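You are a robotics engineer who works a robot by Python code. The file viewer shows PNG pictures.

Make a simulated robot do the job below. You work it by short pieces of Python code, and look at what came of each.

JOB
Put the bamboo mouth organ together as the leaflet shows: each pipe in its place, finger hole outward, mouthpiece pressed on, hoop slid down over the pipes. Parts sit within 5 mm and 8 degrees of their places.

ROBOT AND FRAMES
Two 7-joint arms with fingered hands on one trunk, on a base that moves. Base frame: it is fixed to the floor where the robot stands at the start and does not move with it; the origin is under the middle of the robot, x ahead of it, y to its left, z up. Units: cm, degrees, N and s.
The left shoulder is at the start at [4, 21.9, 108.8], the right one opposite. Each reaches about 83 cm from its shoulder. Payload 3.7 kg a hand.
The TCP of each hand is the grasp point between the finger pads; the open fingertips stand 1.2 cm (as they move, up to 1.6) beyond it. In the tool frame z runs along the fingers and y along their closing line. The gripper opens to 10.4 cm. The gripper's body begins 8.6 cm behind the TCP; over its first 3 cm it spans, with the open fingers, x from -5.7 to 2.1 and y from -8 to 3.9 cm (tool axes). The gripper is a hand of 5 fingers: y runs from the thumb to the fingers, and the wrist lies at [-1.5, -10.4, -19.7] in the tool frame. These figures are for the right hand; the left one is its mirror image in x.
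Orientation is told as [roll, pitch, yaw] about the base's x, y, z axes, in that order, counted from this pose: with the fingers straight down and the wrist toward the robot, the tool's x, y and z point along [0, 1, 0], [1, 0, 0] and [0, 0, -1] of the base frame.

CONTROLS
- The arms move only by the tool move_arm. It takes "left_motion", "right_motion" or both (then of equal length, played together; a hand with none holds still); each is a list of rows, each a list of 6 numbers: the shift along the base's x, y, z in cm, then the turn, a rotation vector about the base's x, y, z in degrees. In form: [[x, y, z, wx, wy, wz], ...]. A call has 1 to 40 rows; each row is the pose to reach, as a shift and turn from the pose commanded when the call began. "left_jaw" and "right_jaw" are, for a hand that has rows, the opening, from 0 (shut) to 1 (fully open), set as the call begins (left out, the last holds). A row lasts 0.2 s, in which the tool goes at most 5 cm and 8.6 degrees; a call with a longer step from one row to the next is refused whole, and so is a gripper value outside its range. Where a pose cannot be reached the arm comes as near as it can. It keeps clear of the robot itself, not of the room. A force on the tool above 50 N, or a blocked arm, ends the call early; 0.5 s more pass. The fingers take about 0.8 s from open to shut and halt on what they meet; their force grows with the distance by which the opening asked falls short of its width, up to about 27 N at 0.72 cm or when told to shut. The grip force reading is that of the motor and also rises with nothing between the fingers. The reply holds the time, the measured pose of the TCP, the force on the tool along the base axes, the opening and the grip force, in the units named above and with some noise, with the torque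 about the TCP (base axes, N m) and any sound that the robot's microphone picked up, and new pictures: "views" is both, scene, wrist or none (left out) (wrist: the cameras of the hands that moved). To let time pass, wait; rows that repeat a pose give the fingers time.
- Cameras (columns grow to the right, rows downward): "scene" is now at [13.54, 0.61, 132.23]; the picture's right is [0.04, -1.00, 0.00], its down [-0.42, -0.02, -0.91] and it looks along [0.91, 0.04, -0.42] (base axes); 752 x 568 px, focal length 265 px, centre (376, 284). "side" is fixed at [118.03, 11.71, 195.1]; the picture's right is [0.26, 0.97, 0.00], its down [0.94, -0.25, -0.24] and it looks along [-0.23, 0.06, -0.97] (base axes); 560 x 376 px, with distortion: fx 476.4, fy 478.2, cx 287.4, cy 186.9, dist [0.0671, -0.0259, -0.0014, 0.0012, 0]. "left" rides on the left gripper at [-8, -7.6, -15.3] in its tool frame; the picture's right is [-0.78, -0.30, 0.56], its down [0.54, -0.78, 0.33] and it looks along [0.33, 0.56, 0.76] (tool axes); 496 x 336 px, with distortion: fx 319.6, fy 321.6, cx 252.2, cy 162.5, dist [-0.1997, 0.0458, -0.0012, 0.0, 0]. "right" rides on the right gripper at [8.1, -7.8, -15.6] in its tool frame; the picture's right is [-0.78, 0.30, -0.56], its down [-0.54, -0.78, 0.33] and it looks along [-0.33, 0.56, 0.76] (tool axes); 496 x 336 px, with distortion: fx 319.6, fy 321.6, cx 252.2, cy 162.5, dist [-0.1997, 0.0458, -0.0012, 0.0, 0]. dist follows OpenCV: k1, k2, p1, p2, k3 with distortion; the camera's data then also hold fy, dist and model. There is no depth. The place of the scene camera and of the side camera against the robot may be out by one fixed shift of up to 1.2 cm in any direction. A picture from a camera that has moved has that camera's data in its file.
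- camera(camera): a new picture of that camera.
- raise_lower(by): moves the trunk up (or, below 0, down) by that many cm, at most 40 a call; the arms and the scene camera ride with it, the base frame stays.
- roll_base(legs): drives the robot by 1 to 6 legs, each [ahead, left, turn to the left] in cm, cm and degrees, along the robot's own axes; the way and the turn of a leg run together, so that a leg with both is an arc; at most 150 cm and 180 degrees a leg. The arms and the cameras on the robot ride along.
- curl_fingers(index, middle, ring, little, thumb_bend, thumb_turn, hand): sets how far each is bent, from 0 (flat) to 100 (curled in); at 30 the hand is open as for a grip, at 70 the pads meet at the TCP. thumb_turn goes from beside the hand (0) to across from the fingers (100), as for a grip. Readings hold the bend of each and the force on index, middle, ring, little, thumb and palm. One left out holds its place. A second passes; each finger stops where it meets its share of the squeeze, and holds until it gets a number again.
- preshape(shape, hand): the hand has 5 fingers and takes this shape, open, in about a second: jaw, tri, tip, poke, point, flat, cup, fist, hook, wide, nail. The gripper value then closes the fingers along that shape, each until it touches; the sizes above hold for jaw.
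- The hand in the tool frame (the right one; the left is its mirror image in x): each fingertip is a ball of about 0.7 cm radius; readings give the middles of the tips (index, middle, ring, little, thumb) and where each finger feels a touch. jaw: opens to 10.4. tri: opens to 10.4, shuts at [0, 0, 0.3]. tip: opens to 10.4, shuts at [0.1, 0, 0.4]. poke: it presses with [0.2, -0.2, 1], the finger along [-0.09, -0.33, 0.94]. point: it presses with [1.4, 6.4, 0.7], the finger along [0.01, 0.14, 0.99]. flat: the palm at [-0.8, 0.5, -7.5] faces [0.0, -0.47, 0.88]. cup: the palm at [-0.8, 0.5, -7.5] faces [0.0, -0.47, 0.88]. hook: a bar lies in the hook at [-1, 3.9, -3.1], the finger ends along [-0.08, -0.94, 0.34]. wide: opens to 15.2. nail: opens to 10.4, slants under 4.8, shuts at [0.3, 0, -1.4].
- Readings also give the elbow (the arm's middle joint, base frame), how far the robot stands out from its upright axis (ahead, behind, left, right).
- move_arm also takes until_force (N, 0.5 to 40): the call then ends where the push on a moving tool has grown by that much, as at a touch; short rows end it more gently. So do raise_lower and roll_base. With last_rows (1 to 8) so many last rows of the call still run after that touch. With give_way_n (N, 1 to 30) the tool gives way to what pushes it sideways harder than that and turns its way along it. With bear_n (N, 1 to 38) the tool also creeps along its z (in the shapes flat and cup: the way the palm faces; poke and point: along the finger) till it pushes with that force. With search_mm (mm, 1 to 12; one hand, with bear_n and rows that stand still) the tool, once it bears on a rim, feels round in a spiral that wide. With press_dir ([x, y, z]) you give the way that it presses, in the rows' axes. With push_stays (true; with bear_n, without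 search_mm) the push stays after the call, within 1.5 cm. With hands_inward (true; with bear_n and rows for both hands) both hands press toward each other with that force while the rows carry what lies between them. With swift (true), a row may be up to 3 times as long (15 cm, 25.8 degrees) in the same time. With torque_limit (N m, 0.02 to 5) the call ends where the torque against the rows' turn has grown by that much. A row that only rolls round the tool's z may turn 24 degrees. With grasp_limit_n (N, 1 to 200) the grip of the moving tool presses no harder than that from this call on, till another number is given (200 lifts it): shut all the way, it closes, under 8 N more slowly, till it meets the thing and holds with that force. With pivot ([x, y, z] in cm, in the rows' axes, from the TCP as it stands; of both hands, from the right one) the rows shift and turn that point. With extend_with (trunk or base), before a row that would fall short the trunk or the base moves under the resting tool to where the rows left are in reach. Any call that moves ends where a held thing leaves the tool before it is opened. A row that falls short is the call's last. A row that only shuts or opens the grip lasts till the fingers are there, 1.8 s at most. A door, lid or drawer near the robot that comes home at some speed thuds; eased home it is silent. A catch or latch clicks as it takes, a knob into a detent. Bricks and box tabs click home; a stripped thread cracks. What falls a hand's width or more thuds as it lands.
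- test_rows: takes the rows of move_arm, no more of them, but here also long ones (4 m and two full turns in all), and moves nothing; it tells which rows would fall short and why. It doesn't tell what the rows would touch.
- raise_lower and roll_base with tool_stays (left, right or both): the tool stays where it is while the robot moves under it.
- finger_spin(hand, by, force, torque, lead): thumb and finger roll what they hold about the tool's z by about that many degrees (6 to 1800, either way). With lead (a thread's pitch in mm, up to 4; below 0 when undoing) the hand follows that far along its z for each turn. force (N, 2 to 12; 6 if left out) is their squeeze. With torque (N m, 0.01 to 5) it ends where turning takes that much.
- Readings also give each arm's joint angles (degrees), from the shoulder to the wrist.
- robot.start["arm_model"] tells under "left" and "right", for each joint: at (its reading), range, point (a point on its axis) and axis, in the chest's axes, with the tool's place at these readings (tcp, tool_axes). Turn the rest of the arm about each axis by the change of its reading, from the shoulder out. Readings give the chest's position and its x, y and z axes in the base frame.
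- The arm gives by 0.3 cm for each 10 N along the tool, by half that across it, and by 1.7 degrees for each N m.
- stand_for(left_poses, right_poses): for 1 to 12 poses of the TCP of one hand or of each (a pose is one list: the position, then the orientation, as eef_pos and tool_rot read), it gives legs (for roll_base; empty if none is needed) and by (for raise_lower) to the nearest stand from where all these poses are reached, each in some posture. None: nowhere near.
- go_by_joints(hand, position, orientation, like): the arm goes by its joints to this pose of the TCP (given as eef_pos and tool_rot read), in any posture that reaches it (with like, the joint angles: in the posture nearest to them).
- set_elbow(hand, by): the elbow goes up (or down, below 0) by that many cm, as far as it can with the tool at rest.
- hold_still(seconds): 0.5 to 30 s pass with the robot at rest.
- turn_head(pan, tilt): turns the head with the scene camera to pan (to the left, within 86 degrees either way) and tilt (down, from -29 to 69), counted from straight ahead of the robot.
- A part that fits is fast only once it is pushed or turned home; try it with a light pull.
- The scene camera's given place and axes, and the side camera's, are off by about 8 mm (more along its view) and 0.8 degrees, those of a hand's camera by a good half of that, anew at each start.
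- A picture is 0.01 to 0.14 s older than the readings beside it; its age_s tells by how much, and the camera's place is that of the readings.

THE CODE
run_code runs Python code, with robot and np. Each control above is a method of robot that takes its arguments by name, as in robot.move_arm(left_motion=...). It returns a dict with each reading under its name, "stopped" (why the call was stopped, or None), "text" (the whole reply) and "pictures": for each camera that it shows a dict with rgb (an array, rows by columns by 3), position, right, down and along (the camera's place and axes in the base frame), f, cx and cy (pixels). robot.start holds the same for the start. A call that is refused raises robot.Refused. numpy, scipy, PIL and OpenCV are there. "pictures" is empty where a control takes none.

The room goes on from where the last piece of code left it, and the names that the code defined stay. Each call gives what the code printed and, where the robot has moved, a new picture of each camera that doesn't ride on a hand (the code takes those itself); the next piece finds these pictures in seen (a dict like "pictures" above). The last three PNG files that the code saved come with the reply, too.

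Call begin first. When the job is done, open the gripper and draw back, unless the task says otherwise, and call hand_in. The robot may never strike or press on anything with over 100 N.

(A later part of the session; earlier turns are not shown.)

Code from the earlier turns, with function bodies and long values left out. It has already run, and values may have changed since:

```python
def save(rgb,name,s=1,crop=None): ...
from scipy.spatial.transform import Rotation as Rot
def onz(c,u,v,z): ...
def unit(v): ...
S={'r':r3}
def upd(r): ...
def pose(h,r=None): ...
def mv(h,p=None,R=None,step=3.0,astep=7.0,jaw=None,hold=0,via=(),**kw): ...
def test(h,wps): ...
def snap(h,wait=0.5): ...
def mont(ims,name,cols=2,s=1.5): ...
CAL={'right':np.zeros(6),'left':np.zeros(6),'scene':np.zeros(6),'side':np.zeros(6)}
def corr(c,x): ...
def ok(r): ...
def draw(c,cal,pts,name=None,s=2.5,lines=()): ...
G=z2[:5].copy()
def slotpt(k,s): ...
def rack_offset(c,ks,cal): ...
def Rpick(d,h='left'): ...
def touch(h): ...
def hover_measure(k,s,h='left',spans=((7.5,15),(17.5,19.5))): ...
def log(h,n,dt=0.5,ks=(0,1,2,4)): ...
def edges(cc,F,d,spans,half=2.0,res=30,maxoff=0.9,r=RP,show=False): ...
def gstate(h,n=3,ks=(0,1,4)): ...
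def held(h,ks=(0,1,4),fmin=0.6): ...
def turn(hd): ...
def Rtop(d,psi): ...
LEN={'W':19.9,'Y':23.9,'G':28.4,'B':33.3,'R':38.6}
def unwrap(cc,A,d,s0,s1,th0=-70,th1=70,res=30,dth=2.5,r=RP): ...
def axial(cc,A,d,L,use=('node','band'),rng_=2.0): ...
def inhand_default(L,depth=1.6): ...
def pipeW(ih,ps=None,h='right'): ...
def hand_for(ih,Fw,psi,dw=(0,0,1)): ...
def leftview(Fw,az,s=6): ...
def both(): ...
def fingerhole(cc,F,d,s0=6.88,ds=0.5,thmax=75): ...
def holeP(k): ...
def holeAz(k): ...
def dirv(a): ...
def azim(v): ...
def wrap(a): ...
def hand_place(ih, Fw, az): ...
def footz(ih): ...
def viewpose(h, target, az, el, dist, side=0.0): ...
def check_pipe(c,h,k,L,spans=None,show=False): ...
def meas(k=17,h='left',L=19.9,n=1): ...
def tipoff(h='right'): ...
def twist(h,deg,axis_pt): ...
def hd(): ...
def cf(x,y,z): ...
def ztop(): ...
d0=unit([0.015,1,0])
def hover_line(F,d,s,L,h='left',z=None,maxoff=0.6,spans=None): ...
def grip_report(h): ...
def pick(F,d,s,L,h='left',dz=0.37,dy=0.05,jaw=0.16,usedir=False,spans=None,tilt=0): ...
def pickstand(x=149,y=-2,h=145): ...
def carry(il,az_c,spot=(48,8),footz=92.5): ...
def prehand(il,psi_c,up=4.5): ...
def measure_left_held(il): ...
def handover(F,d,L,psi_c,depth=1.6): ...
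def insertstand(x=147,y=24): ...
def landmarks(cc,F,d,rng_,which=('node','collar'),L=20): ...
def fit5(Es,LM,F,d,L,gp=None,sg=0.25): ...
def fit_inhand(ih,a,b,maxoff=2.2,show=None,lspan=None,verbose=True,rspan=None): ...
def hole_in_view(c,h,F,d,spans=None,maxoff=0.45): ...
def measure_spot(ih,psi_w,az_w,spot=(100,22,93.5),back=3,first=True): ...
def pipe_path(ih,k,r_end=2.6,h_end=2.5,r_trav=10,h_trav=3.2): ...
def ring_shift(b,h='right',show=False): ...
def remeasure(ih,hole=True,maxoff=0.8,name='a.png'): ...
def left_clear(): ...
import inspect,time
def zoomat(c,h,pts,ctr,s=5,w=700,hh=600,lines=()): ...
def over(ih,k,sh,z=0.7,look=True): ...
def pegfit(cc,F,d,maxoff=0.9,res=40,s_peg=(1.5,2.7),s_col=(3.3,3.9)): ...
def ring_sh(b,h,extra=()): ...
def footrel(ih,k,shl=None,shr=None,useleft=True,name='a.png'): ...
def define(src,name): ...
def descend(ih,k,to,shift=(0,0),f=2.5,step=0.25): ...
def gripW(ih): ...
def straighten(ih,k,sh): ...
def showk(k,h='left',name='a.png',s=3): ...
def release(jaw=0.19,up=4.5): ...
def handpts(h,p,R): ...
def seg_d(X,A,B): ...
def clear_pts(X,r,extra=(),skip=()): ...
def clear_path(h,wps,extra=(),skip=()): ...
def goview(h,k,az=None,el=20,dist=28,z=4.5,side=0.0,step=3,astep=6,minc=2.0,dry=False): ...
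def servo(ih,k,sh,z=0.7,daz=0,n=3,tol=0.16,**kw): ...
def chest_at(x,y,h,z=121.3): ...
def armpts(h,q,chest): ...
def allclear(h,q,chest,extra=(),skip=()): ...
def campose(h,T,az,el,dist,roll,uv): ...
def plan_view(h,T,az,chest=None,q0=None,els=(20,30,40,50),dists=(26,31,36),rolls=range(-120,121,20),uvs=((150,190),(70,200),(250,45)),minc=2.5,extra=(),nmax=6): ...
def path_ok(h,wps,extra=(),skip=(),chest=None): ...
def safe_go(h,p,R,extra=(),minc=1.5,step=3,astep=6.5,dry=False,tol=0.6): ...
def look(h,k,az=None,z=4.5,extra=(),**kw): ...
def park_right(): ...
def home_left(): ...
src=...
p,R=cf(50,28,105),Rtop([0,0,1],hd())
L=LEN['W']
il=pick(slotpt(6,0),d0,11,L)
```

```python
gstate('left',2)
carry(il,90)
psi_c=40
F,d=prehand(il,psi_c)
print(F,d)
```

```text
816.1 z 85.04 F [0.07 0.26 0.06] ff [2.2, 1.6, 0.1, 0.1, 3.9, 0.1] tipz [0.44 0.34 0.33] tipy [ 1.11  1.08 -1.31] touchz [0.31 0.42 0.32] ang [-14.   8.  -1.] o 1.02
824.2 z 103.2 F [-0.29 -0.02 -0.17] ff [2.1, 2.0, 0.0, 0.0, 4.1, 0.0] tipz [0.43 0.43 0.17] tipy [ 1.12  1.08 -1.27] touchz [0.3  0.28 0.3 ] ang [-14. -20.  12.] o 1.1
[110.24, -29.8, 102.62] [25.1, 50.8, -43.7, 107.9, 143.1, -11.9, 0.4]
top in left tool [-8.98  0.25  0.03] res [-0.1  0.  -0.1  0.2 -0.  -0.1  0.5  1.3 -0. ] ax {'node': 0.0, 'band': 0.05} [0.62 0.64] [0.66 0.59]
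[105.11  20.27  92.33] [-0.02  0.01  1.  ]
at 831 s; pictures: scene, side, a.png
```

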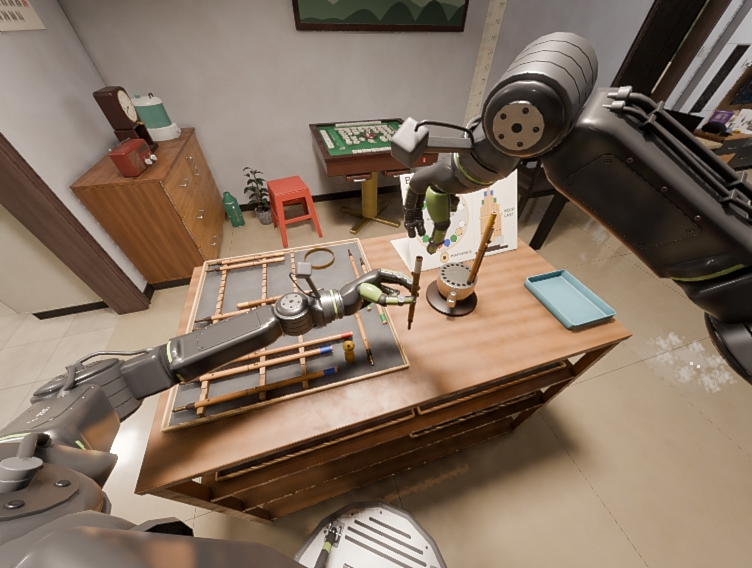

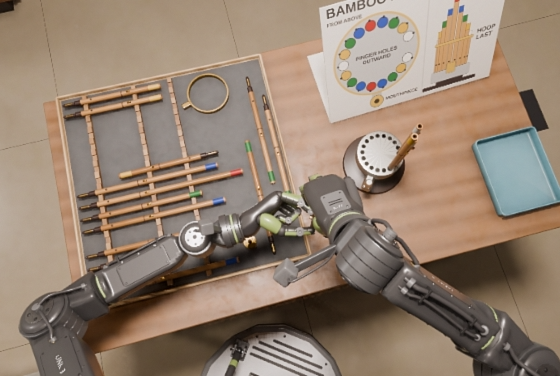

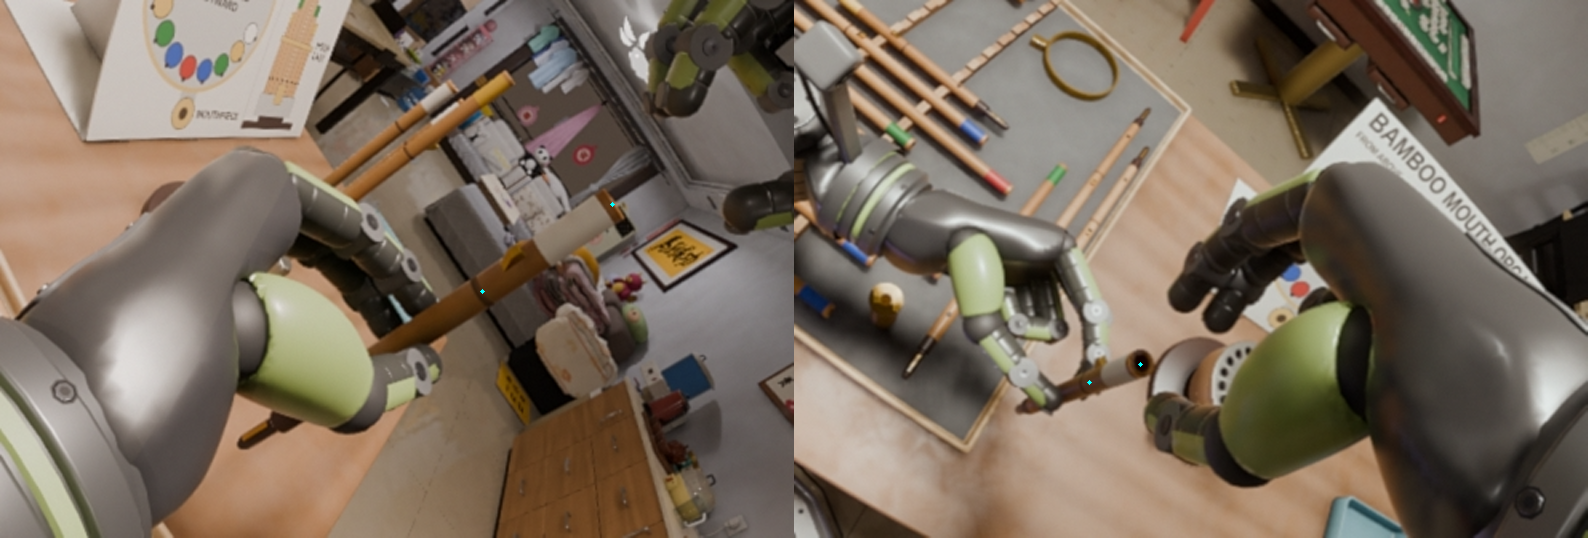

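```python
ih=handover(F,d,L,psi_c)
insertstand()
ih=measure_spot(ih,240,262)
```

```text
837.9 ff [1.5, 3.4, 0.1, 0.0, 4.0, 0.0] b [69, 69, 100, 100, 67, 100] tips [[0.71, 0.38], [0.76, 0.43], [-1.3, 0.32]] touch [[0.48, 0.21, 0.41], [-0.46, 0.4, 0.39], [-0.12, -0.78, 0.32]] g 3.7 o 0.27
843.3 ff [3.5, 7.3, 0.0, 0.0, 7.1, 0.0] b [70, 70, 100, 100, 67, 100] tips [[0.75, 0.45], [0.73, 0.44], [-1.19, 0.32]] touch [[0.49, 0.44, 0.39], [-0.46, 0.35, 0.48], [-0.03, -0.58, 0.32]] g 7.5 o 0.29
[ 147.27   23.71 -179.8 ]
848.7 ff [5.3, 9.6, 0.1, 0.0, 9.5, 0.0] b [70, 70, 100, 100, 67, 100] tips [[0.75, 0.45], [0.59, 0.4], [-1.17, 0.26]] touch [[0.61, 0.31, 0.38], [-0.44, 0.29, 0.49], [-0.1, -0.73, 0.31]] g 11.3 o 0.21
F [ 0.1  -0.95 18.53] d [ -0.7   5.6 -99.8] tl [-0.01 -0.04 -0.05] res [ 0.6 -0.5  0.1 -0.2  0.2  0.1 -0.4  0.5 -1.1  0.3] LM [(14.3, 0.0), (4.3, 0.0), (14.3, 0.03), (4.3, -0.04)]
F [-1.04 -1.73 18.29] d [  6.2  11.8 -99.1] tl [ 0.01 -0.05 -0.14] res [ 1.1 -0.9  0.1 -0.1  0.4  0.1 -0.9  1.  -0.9 -1.4] LM [(14.3, -0.03), (4.3, 0.0), (14.3, 0.03), (4.3, -0.1)]
hole az 266.5 th -10 s 6.91 c 0.92 delta 26.6
at 858 s; pictures: scene, side, a.png
```

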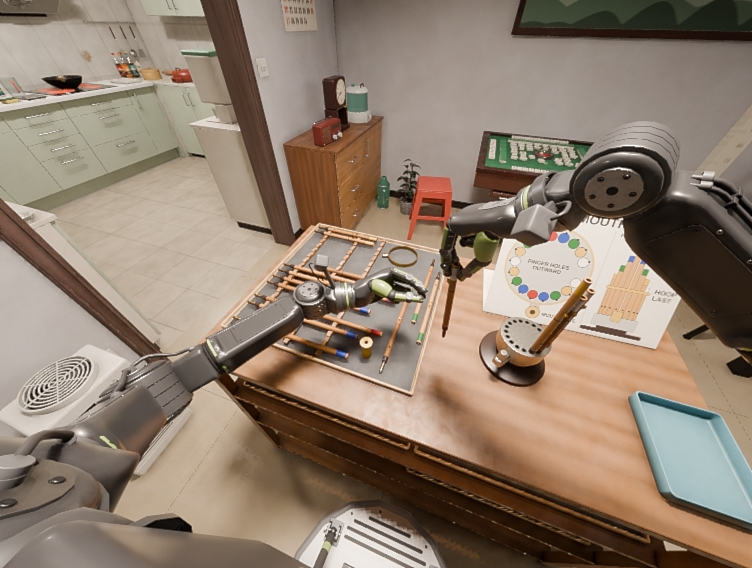

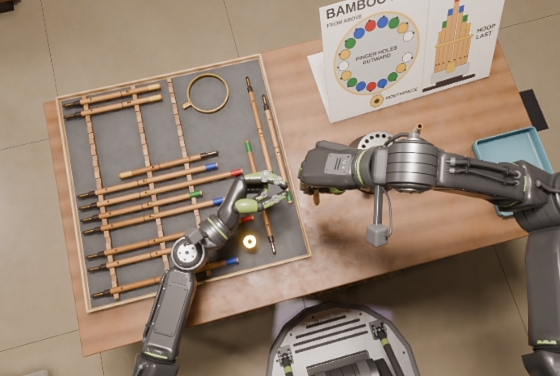

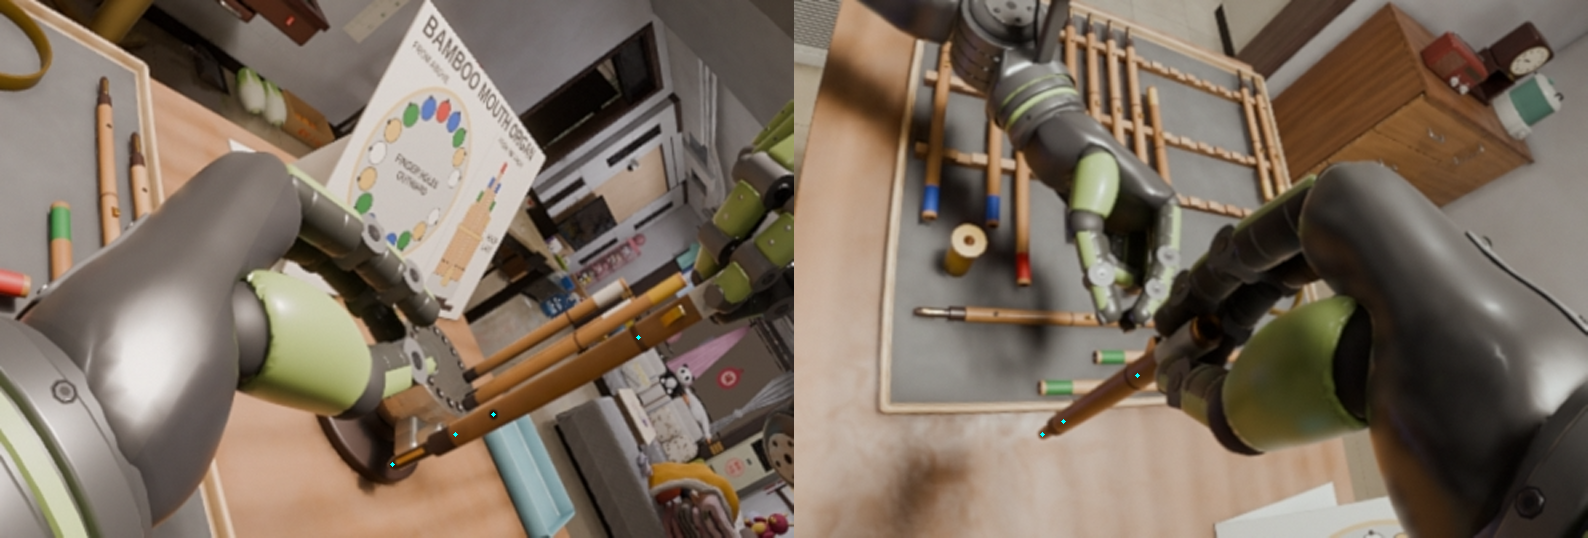

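```python
for i in range(3):
    log('right',1,ks=(0,1,4));a,b=both();i2=fit_inhand(ih,a,b,maxoff=1.5);i2['u']=ih['u'];ih=i2;upd(robot.hold_still(seconds=1.5))
F,d=pipeW(ih,b['tcp'])
mont([zoomat(a,'left',[F+19.9*d],F+18*d,s=4,w=600,hh=500),zoomat(b,'right',[F+19.9*d],F+18*d,s=4,w=600,hh=500)],'a.png',2,1)
```

```text
858.2 ff [9.2, 10.1, 0.0, 0.0, 6.2, 0.0] b [65, 72, 100, 100, 68, 100] tips [[1.06, 0.48], [0.2, 0.21], [-0.85, 0.11]] touch [[0.63, 0.75, 0.47], [-0.41, 0.41, 0.41], [0.15, -0.32, 0.2]] g 7.5 o 0.09
F [-1.05 -1.74 18.28] d [  6.2  11.8 -99.1] tl [ 0.01 -0.05 -0.14] res [ 1.1 -0.9  0.2 -0.1  0.4  0.1 -1.   1.  -0.9 -1.3] LM [(14.3, -0.03), (4.3, 0.0), (14.3, 0.04), (4.3, -0.1)]
860.8 ff [8.9, 10.2, 0.0, 0.0, 5.5, 0.1] b [66, 72, 100, 100, 68, 100] tips [[1.06, 0.48], [0.2, 0.21], [-0.85, 0.11]] touch [[0.59, 0.68, 0.54], [-0.36, 0.37, 0.47], [0.08, -0.26, 0.28]] g 7.7 o 0.14
F [-0.78 -1.72 17.68] d [  5.7  10.6 -99.3] tl [-1.58 -0.12  0.1 ] res [-1.8  2.9 -0.2  0.2 -0.6  0.2  0.8 -1.   0.  -0.2] LM [(14.3, 0.04), (4.3, 0.0), (14.3, -0.04), (4.3, 0.1)]
863.3 ff [8.0, 5.5, 0.0, 0.1, 5.7, 0.1] b [65, 72, 100, 100, 68, 100] tips [[1.1, 0.42], [0.09, 0.21], [-0.82, 0.21]] touch [[0.58, 0.81, 0.48], [-0.32, 0.39, 0.43], [0.07, -0.21, 0.29]] g 7.9 o 0.09
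F [-1.97 -1.25 18.33] d [ 11.1   9.3 -98.9] tl [ 0.13 -0.05 -0.1 ] res [ 0.4 -0.4  0.1 -0.1  0.3  0.1 -0.6  0.4 -1.1 -1.6] LM [(14.3, -0.03), (4.3, 0.0), (14.3, 0.03), (4.3, -0.07)]
at 865 s; pictures: scene, side, a.png
```

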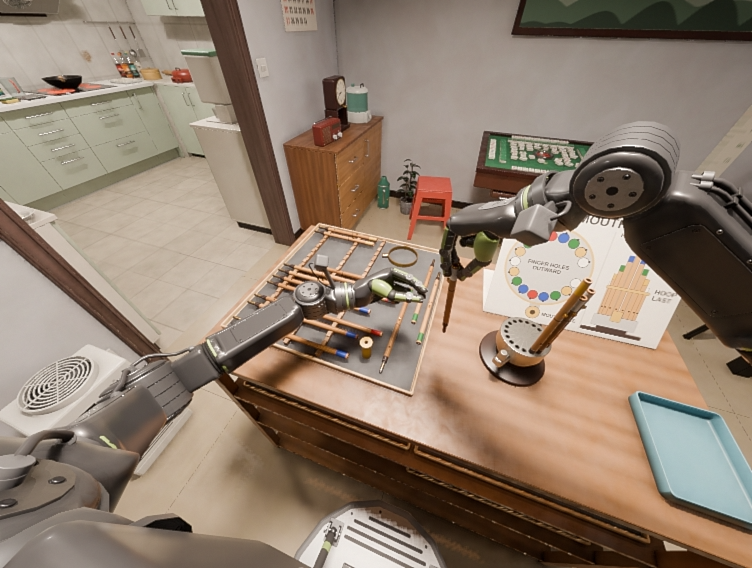

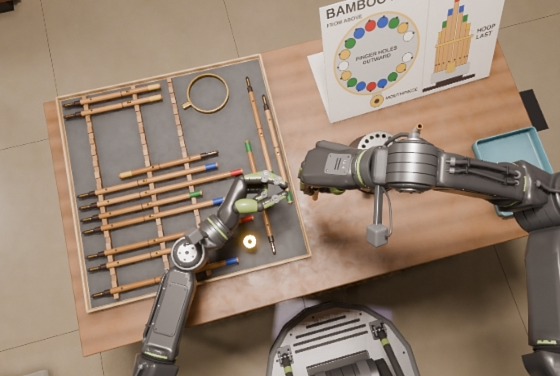

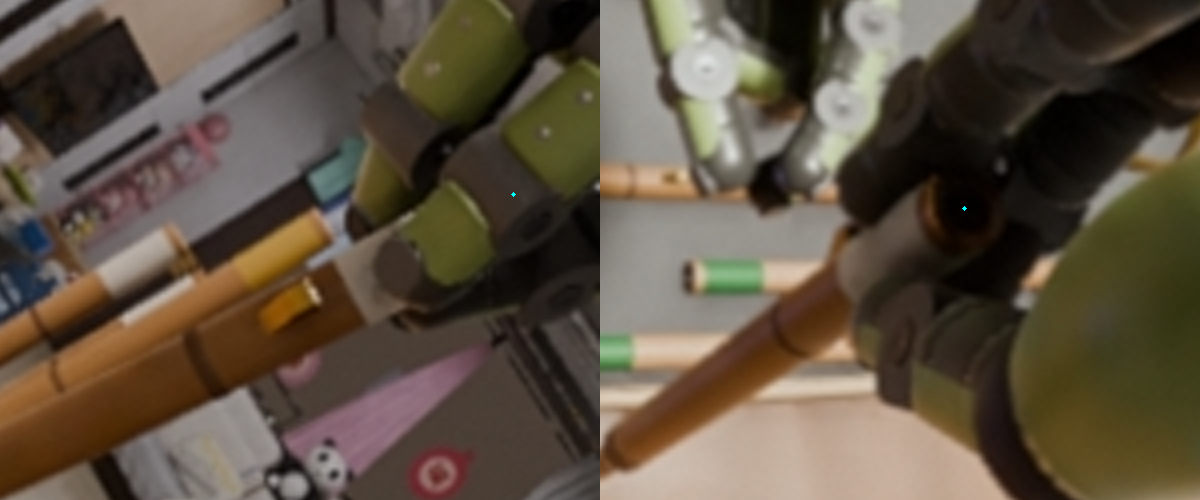

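```python
p,R=pose('right');pl,Rl=pose('left')
dw=unit(np.array([0,0,1.])-0.03*R[:,0])
pt,Rt=hand_for(ih,[104,26,83.6],240,dw=dw)
w=Rot.from_matrix(Rt@R.T).as_rotvec(degrees=True);dp=pt-p
ts=[0.05,0.15,0.3,0.5,0.7,0.87,0.97,1]
rr=[[float(x) for x in list(dp*t)+list(w*t)] for t in ts]
ll=[[float(x) for x in list(-Rl[:,2]*min(14,3.5*(i+1))+[0,0,0.3*(i+1)])+[0,0,0]] for i in range(8)]
r=upd(robot.move_arm(left_motion=ll,right_motion=rr,right_jaw=0.0,grasp_limit_n=6))
print(r['stopped'],r['right_finger forces'],r['right_bend'])
p,R=pose('right')
r=mv('right',p+[0,0,-2.6],R,step=0.25,until_force=1.5)
print(pipeW(ih)[0],r['right_contact_force']);log('right',1,ks=(0,1,4))
save(snap('right')['rgb'],'a.png',2)
```

```text
None [5.7, 3.0, 0.1, 0.0, 3.5, 0.1] [66.0, 72.0, 100.0, 100.0, 68.0, 100.0]
STOPPED stopped in row 9 (right hand): the force on the tool changed by as much as was asked; the commanded pose now lies on the row's line, as far along as the tool got
[103.9   26.04  82.09] [-0.8, -0.4, 0.6]
870.1 ff [5.6, 4.3, 0.0, 0.0, 3.3, 0.0] b [65, 72, 100, 100, 68, 100] tips [[1.08, 0.5], [0.21, 0.2], [-0.87, 0.27]] touch [[0.55, 0.68, 0.49], [-0.47, 0.19, 0.45], [0.23, -0.29, 0.25]] g 4.0 o 0.14
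at 871 s; pictures: scene, side, a.png
```

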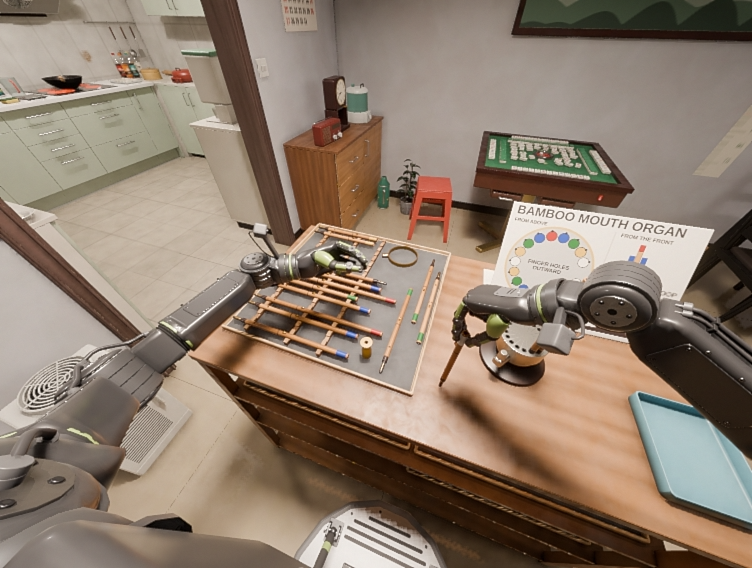

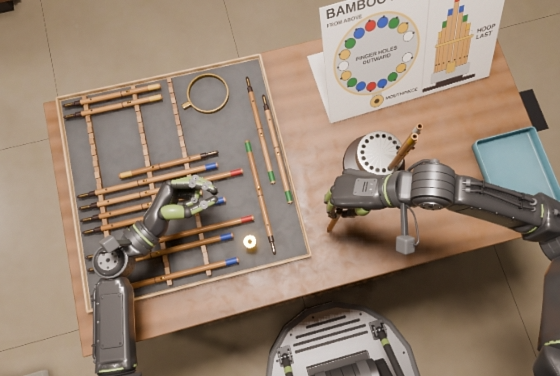

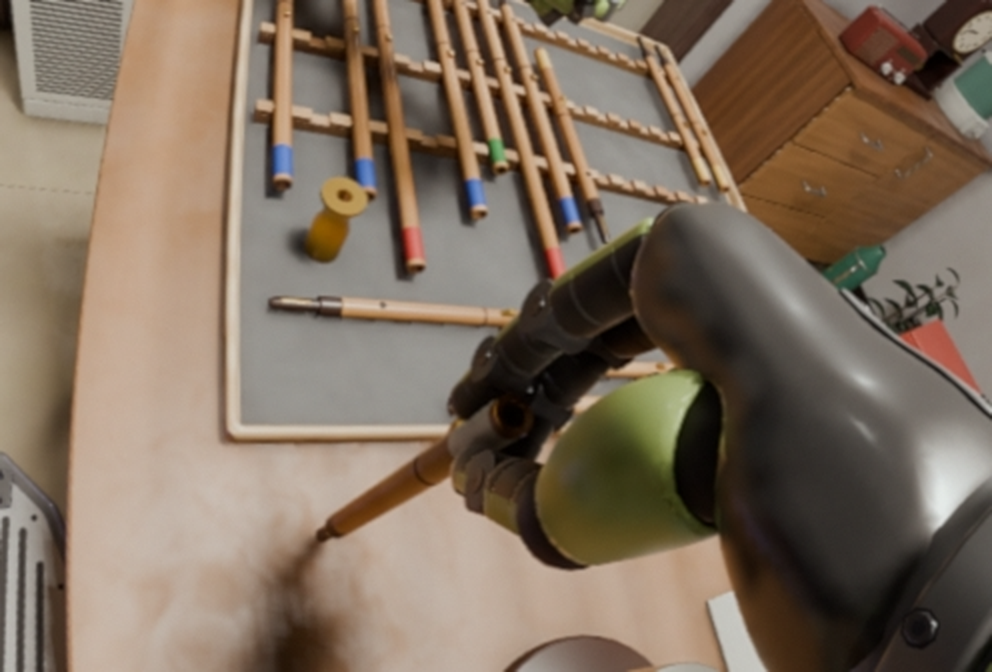

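```python
upd(robot.move_arm(right_motion=[[0,0,0,0,0,0]]*4,right_jaw=0.075,grasp_limit_n=6))
for i in range(3): log('right',1,ks=(0,1,4));print(S['r']['right_fingertips'])
save(snap('right')['rgb'],'a.png',2)
```

```text
872.8 ff [0.7, 0.1, 0.0, 0.0, 0.8, 0.0] b [66, 67, 96, 97, 67, 100] tips [[1.22, 0.42], [1.12, 0.44], [-1.18, 0.32]] touch [[0.51, 0.71, 0.36], None, [0.09, -0.46, 0.33]] g 0.1 o 0.81
[[0.84, 1.22, 0.42], [-0.87, 1.12, 0.44], [-2.5, -0.66, -5.79], [-3.64, -0.83, -6.19], [0.07, -1.18, 0.32]]
873.3 ff [0.9, 0.1, 0.1, 0.0, 0.8, 0.0] b [65, 67, 96, 97, 68, 100] tips [[1.23, 0.55], [1.12, 0.44], [-1.18, 0.32]] touch [[0.48, 0.74, 0.43], None, [0.07, -0.54, 0.47]] g 0.0 o 0.45
[[0.86, 1.23, 0.55], [-0.87, 1.12, 0.44], [-2.5, -0.66, -5.79], [-3.64, -0.83, -6.19], [0.07, -1.18, 0.32]]
873.8 ff [0.8, 0.0, 0.1, 0.0, 0.6, 0.0] b [66, 67, 96, 97, 67, 100] tips [[0.99, 0.41], [1.12, 0.44], [-1.28, 0.22]] touch [[0.53, 0.57, 0.46], None, [-0.01, -0.48, 0.36]] g 0.0 o 0.76
[[0.91, 0.99, 0.41], [-0.87, 1.12, 0.44], [-2.5, -0.66, -5.79], [-3.64, -0.83, -6.19], [-0.09, -1.28, 0.22]]
at 875 s; pictures: scene, side, a.png
```

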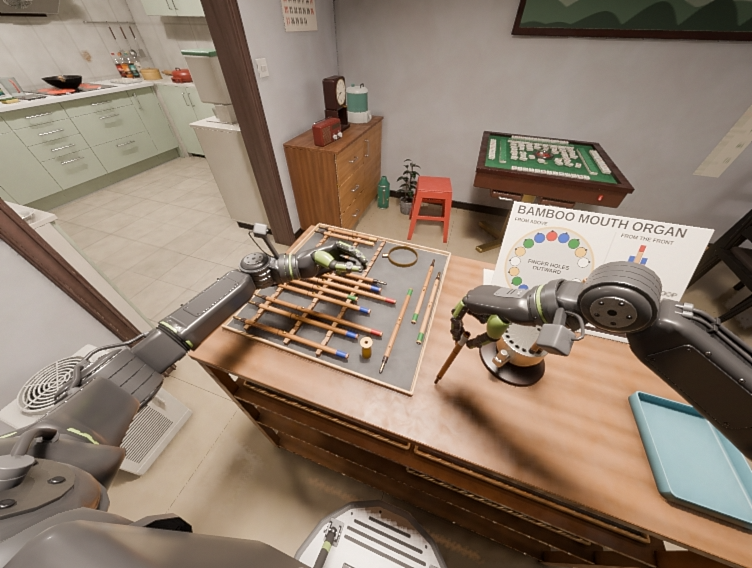

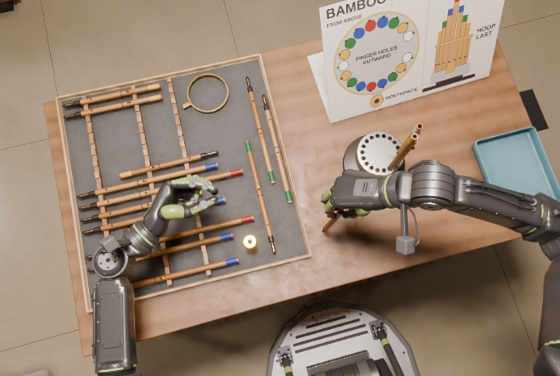

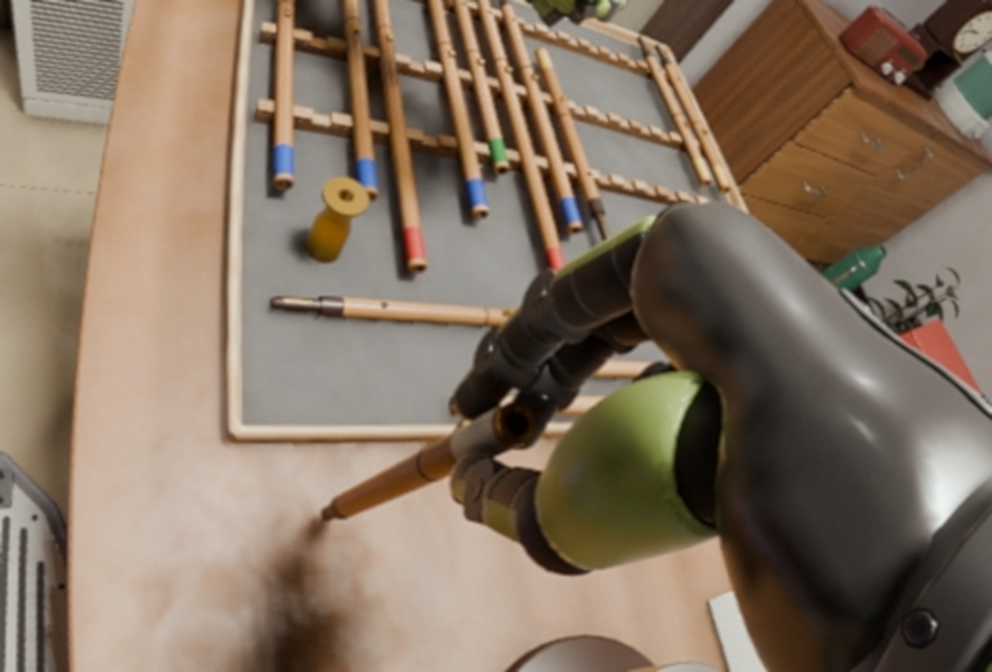

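```python
b=snap('right');cb=corr(b,CAL['right']);p,R=b['tcp']
Ff=onz(cb,323/2,516/2,82.4);print(Ff,'in tool',R.T@(Ff-p),'tool z',R[:,2])
g=p+R@[0.2,0.1,0.35];print('grip-foot in tool-ish',(g-Ff)@R[:,0],(g-Ff)@R[:,1], np.linalg.norm(g-Ff))
```

```text
[104.26  24.44  82.4 ] in tool [-1.05 -0.05 18.2 ] tool z [ 0.07 -0.15 -0.99]
grip-foot in tool-ish 1.254423183612598 0.14834345029317494 17.898269077027027
at 876 s; pictures: scene, side
```

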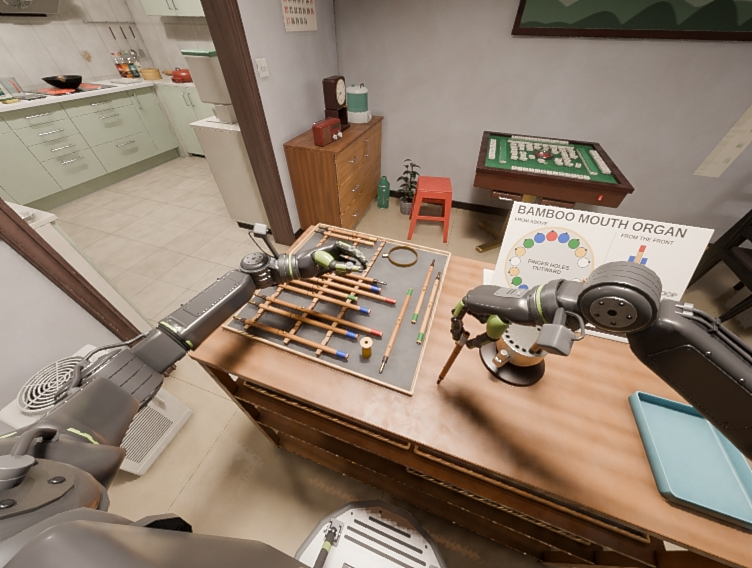

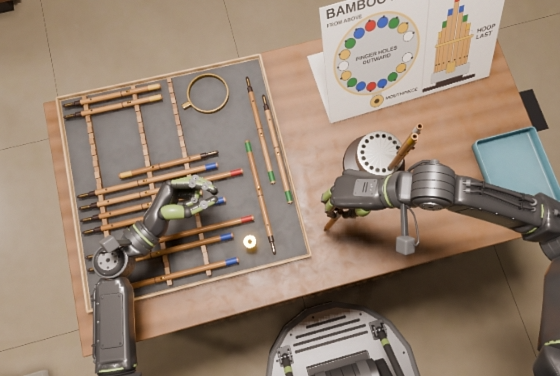

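```python
Rt=Rtop([0,0,1],240)
gt=np.array([Ff[0],Ff[1],g[2]-0.12])+0.9*Rt[:,1]-0.3*Rt[:,0]
mv('right',gt-Rt@[0.2,0.1,0.35],Rt,step=0.3,astep=1.2,hold=1)
log('right',1,ks=(0,1,4))
b=snap('right');cb=corr(b,CAL['right']);p,R=b['tcp']
im=draw(b,CAL['right'],[Ff],None,2);save(im,'a.png')
```

```text
880.2 ff [0.2, 0.1, 0.0, 0.0, 0.2, 0.1] b [66, 67, 96, 97, 67, 100] tips [[1.24, 0.42], [1.12, 0.44], [-1.26, 0.36]] touch [None, None, None] g 0.0 o 0.78
at 881 s; pictures: scene, side, a.png
```

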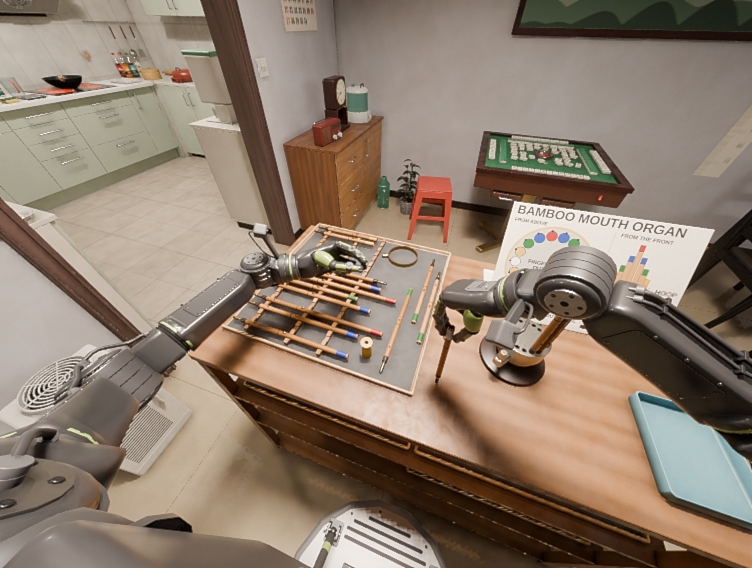

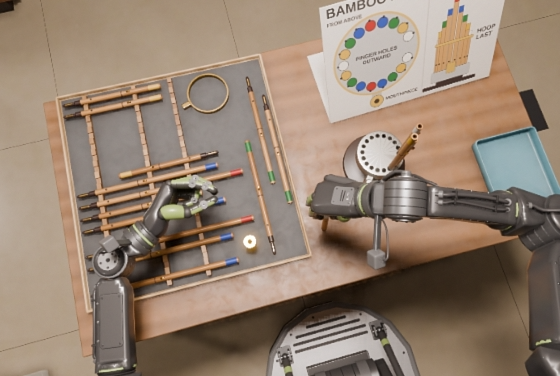

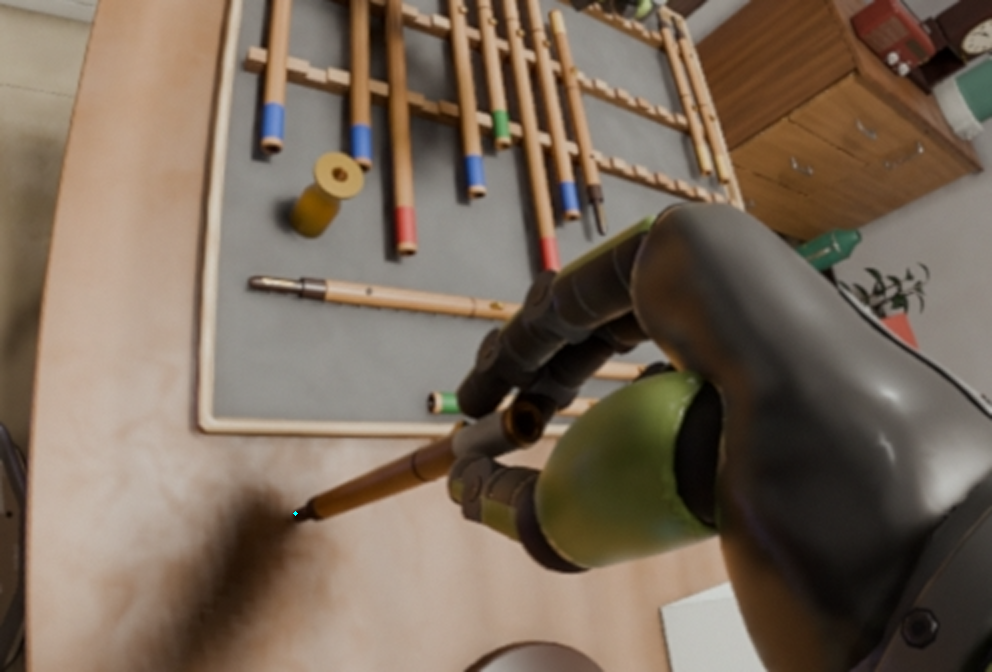

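```python
upd(robot.move_arm(right_motion=[[0,0,0,0,0,0]]*4,right_jaw=0.04,grasp_limit_n=11))
log('right',2,ks=(0,1,4))
p,R=pose('right');mv('right',p+[0,0,0.8],R,step=0.4)
ih=dict(L=19.9,F=R.T@(Ff-[0,0,0.4]-p),d=None,u=ih['u']);ih['d']=unit(np.array([0.05,0.0,0.35])-ih['F'])
for i in range(5):
    log('right',1,ks=(0,1,4));b=snap('right',1.5);ih=fit_inhand(ih,None,b,maxoff=0.8)
```

```text
882.7 ff [5.2, 3.4, 0.0, 0.0, 6.1, 0.1] b [66, 70, 100, 100, 68, 100] tips [[1.09, 0.41], [0.77, 0.32], [-0.86, 0.15]] touch [[0.63, 0.68, 0.42], [-0.47, 0.65, 0.26], [0.08, -0.33, 0.33]] g 9.1 o 0.57
883.2 ff [5.1, 3.5, 0.0, 0.1, 5.9, 0.1] b [67, 70, 100, 100, 68, 100] tips [[1.09, 0.41], [0.77, 0.32], [-0.86, 0.15]] touch [[0.55, 0.72, 0.41], [-0.48, 0.65, 0.3], [0.09, -0.35, 0.39]] g 7.0 o 0.58
884.7 ff [2.0, 1.8, 0.0, 0.0, 1.6, 0.0] b [67, 68, 98, 100, 69, 100] tips [[1.09, 0.41], [0.9, 0.4], [-1.14, 0.26]] touch [[0.49, 0.67, 0.38], [-0.42, 0.48, 0.4], [0.08, -0.41, 0.45]] g 1.0 o 0.4
F [ 0.04 -0.86 18.42] d [  0.1   4.8 -99.9] tl [0. 0. 0.] res [-0.1  1.9 -8.   0.4] LM [(14.3, 0.44), (4.3, -0.03)]
886.7 ff [4.2, 2.6, 0.1, 0.0, 4.8, 0.0] b [67, 70, 100, 100, 68, 100] tips [[1.09, 0.41], [0.78, 0.3], [-0.88, 0.33]] touch [[0.53, 0.73, 0.36], [-0.46, 0.51, 0.32], [0.2, -0.32, 0.28]] g 6.0 o 0.56
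F [ 0.7  -0.22 18.42] d [ -3.6   1.2 -99.9] tl [0. 0. 0.] res [-0.1  1.8 -6.2  0.4] LM [(14.3, 0.34), (4.3, -0.06)]
888.7 ff [3.3, 2.4, 0.1, 0.0, 2.9, 0.1] b [67, 68, 100, 100, 69, 100] tips [[1.09, 0.41], [0.91, 0.38], [-0.98, 0.27]] touch [[0.61, 0.73, 0.42], [-0.36, 0.6, 0.36], [0.1, -0.42, 0.27]] g 1.7 o 0.36
F [ 0.19 -0.62 18.43] d [ -0.8   3.5 -99.9] tl [0. 0. 0.] res [-0.1  1.8 -7.8  0.4] LM [(14.3, 0.43), (4.3, -0.06)]
890.7 ff [4.1, 2.6, 0.0, 0.0, 5.4, 0.1] b [67, 69, 100, 100, 68, 100] tips [[1.09, 0.41], [0.97, 0.3], [-0.91, 0.16]] touch [[0.62, 0.75, 0.32], [-0.41, 0.55, 0.35], [0.09, -0.24, 0.29]] g 7.6 o 0.63
F [ 0.22 -0.4  18.43] d [  -1.     2.2 -100. ] tl [0. 0. 0.] res [-0.1  1.8 -6.6  0.4] LM [(14.3, 0.37), (4.3, -0.03)]
892.7 ff [4.1, 2.7, 0.0, 0.1, 5.8, 0.0] b [67, 69, 100, 100, 68, 100] tips [[1.09, 0.41], [0.97, 0.3], [-0.93, 0.31]] touch [[0.59, 0.66, 0.4], [-0.45, 0.59, 0.28], [0.03, -0.29, 0.31]] g 8.0 o 0.55
F [-0.15 -0.47 18.43] d [   1.1    2.6 -100. ] tl [0. 0. 0.] res [-0.1  1.7 -6.5  0.4] LM [(14.3, 0.37), (4.3, -0.06)]
at 894 s; pictures: scene, side
```

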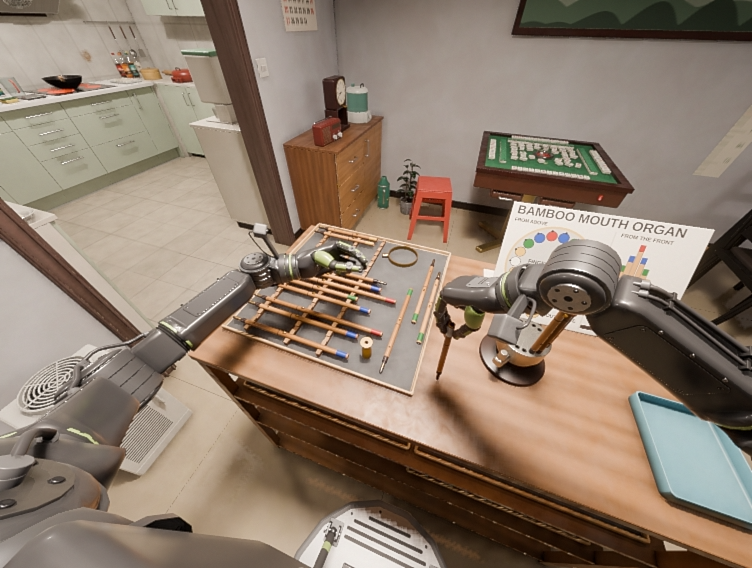

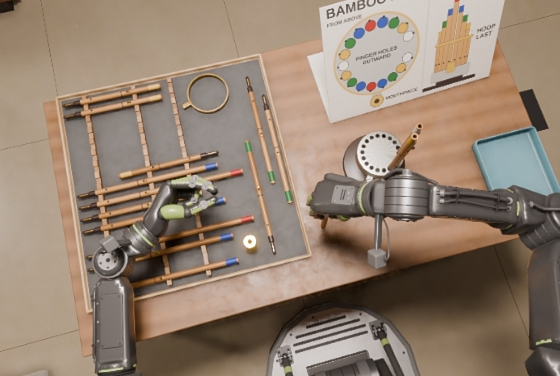

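```python
p,R=pose('right');mv('right',p-[0,0,0.7],R,step=0.35)
r=upd(robot.curl_fingers(index=69,middle=69,thumb_bend=70,hand='right'))
print(r['right_fingertips'],r['right_shape'] if 'right_shape' in r else None)
for i in range(4): log('right',1,ks=(0,1,4));upd(robot.hold_still(seconds=1))
save(snap('right')['rgb'],'a.png',1.6)
```

```text
[[0.63, 1.15, 0.58], [-1.29, 0.93, 0.39], [-2.55, -0.44, -6.37], [-3.61, -0.58, -6.85], [-0.21, -0.83, 0.42]] fingers
896.8 ff [4.7, 2.0, 0.0, 0.0, 4.7, 0.1] b [63, 68, 100, 100, 70, 100] tips [[1.15, 0.58], [0.93, 0.39], [-0.9, 0.41]] touch [[0.23, 0.76, 0.61], [-0.72, 0.61, 0.43], [-0.11, -0.26, 0.41]] g 5.6 o 0.71
898.3 ff [4.6, 1.9, 0.0, 0.0, 4.7, 0.1] b [63, 68, 100, 100, 70, 100] tips [[1.15, 0.58], [0.93, 0.39], [-0.9, 0.41]] touch [[0.31, 0.8, 0.61], [-0.75, 0.58, 0.41], [-0.07, -0.3, 0.34]] g 5.5 o 0.71
899.8 ff [4.8, 1.9, 0.0, 0.0, 4.7, 0.1] b [63, 68, 100, 100, 70, 100] tips [[1.15, 0.58], [0.93, 0.39], [-0.9, 0.41]] touch [[0.35, 0.87, 0.59], [-0.68, 0.61, 0.37], [-0.11, -0.25, 0.41]] g 5.4 o 0.71
901.3 ff [4.6, 1.8, 0.0, 0.0, 4.7, 0.1] b [63, 68, 100, 100, 70, 100] tips [[1.15, 0.58], [0.93, 0.39], [-0.9, 0.41]] touch [[0.36, 0.82, 0.64], [-0.66, 0.62, 0.37], [-0.18, -0.33, 0.4]] g 5.9 o 0.71
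at 903 s; pictures: scene, side, a.png
```

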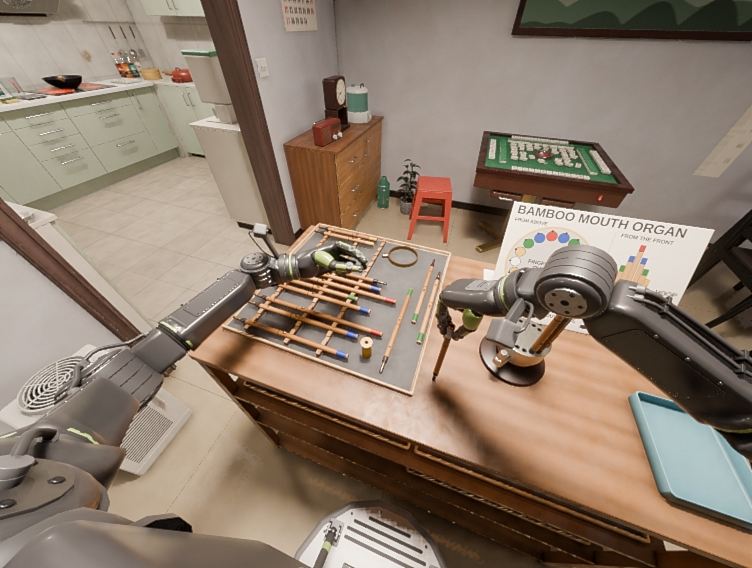

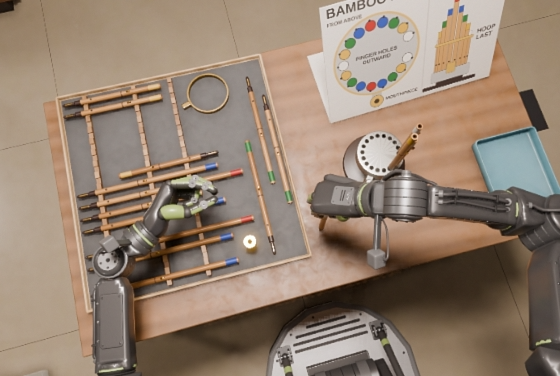

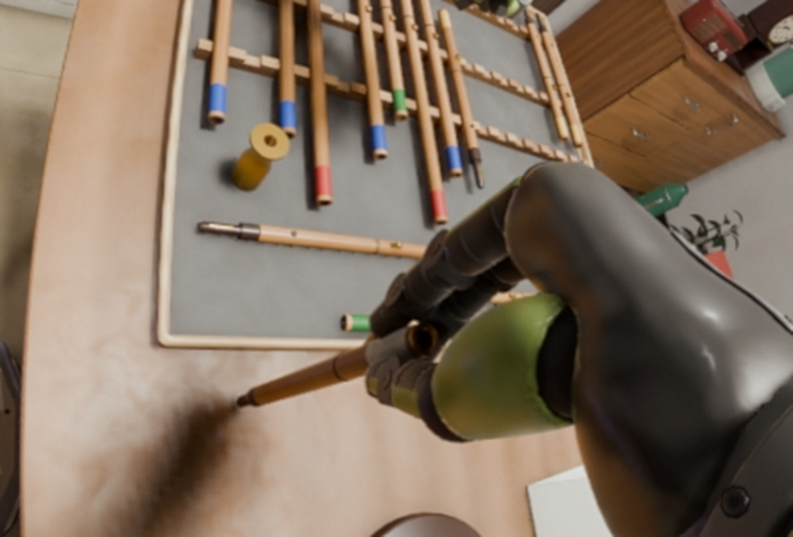

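```python
p,R=pose('right');mv('right',p+[0,0,1.0],R,step=0.4)
ih['F']=ih['F']*[0,0,1]+[-0.2,0.3,0];ih['d']=unit(np.array([-0.15,0.25,0.45])-ih['F'])
for i in range(5):
    log('right',1,ks=(0,1,4));b=snap('right',1.5);ih=fit_inhand(ih,None,b,maxoff=0.9)
F,d=pipeW(ih,b['tcp']);save(zoomat(b,'right',[F,F+4.3*d,F+14.3*d,F+19.9*d],F+12*d,s=3,w=800,hh=500),'a.png')
```

```text
904.2 ff [4.1, 2.0, 0.1, 0.1, 4.6, 0.1] b [63, 69, 100, 100, 70, 100] tips [[1.15, 0.58], [0.93, 0.39], [-0.9, 0.41]] touch [[0.35, 0.82, 0.68], [-0.7, 0.65, 0.38], [-0.05, -0.35, 0.48]] g 5.4 o 0.72
F [-1.16 -0.48 18.39] d [  5.6   4.  -99.8] tl [0. 0. 0.] res [-0.1  0.6 -6.8  0.4] LM [(14.3, 0.4), (4.3, -0.04)]
906.2 ff [4.1, 1.9, 0.1, 0.0, 4.6, 0.0] b [63, 69, 100, 100, 70, 100] tips [[1.15, 0.58], [0.93, 0.39], [-0.9, 0.41]] touch [[0.25, 0.84, 0.57], [-0.75, 0.49, 0.37], [-0.12, -0.32, 0.39]] g 4.6 o 0.72
F [-1.15 -0.48 18.39] d [  5.6   4.  -99.8] tl [0. 0. 0.] res [-0.   0.6 -6.8  0.4] LM [(14.3, 0.4), (4.3, -0.04)]
908.2 ff [4.0, 1.9, 0.1, 0.0, 4.6, 0.0] b [63, 69, 100, 100, 70, 100] tips [[1.15, 0.58], [0.93, 0.39], [-0.9, 0.41]] touch [[0.34, 0.8, 0.61], [-0.68, 0.62, 0.38], [-0.05, -0.21, 0.38]] g 5.6 o 0.72
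F [-1.15 -0.48 18.39] d [  5.6   4.  -99.8] tl [0. 0. 0.] res [-0.   0.6 -6.8  0.4] LM [(14.3, 0.4), (4.3, -0.03)]
910.2 ff [4.1, 1.9, 0.0, 0.0, 4.6, 0.0] b [63, 69, 100, 100, 70, 100] tips [[1.15, 0.58], [0.93, 0.39], [-0.9, 0.41]] touch [[0.28, 0.8, 0.56], [-0.71, 0.61, 0.45], [-0.19, -0.36, 0.41]] g 5.7 o 0.72
F [-1.15 -0.48 18.39] d [  5.6   4.  -99.8] tl [0. 0. 0.] res [-0.   0.6 -6.8  0.4] LM [(14.3, 0.4), (4.3, -0.04)]
912.3 ff [4.2, 1.9, 0.1, 0.0, 4.6, 0.0] b [63, 69, 100, 100, 70, 100] tips [[1.15, 0.58], [0.93, 0.39], [-0.9, 0.41]] touch [[0.29, 0.84, 0.57], [-0.68, 0.53, 0.46], [-0.15, -0.34, 0.5]] g 5.5 o 0.72
F [-1.16 -0.48 18.39] d [  5.6   4.  -99.8] tl [0. 0. 0.] res [-0.1  0.6 -6.8  0.4] LM [(14.3, 0.4), (4.3, -0.04)]
at 914 s; pictures: scene, side, a.png
```

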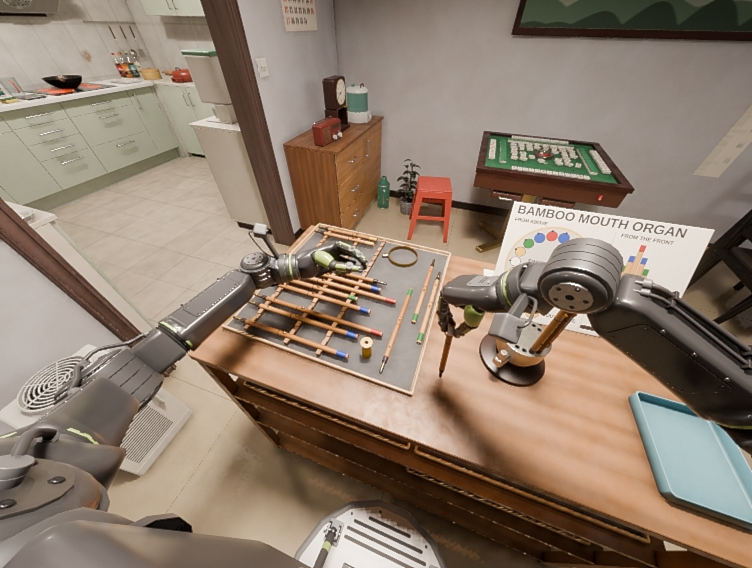

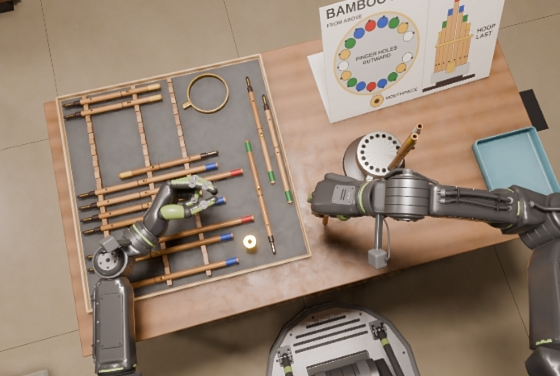

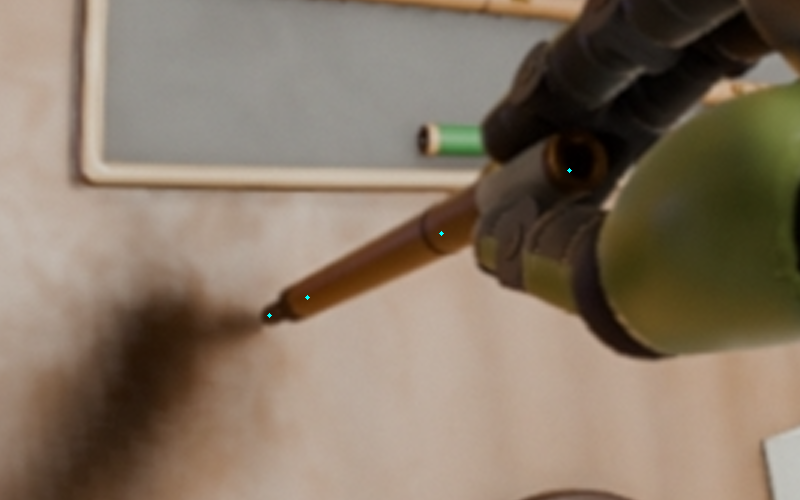

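```python
p,R=pose('right');ok(mv('right',p+[0,0,8],R,step=1.5))
ih=measure_spot(ih,240,262,spot=(101,21,93.5))
log('right',1,ks=(0,1,4))
```

```text
F [-1.12 -0.55 18.53] d [  5.2   6.1 -99.7] tl [-0.01 -0.04 -0.07] res [ 0.2 -0.1  0.  -0.   0.3  0.  -0.4  0.2 -2.2 -1.9] LM [(14.3, -0.03), (4.3, 0.0), (14.3, 0.03), (4.3, -0.03)]
F [-1.25 -0.57 18.52] d [  5.3   6.  -99.7] tl [-0.1  -0.02 -0.07] res [ 0.2 -0.1  0.  -0.   0.3 -0.  -0.4  0.2 -2.7 -1.7] LM [(14.3, -0.03), (4.3, 0.0), (14.3, 0.0), (4.3, -0.03)]
hole az 241.7 th -35 s 6.93 c 0.94 delta 1.7
922.2 ff [4.1, 1.9, 0.0, 0.0, 4.7, 0.0] b [63, 69, 100, 100, 70, 100] tips [[1.15, 0.58], [0.93, 0.39], [-0.9, 0.41]] touch [[0.34, 0.71, 0.52], [-0.73, 0.68, 0.41], [-0.09, -0.31, 0.42]] g 5.5 o 0.72
at 922 s; pictures: scene, side, a.png
```

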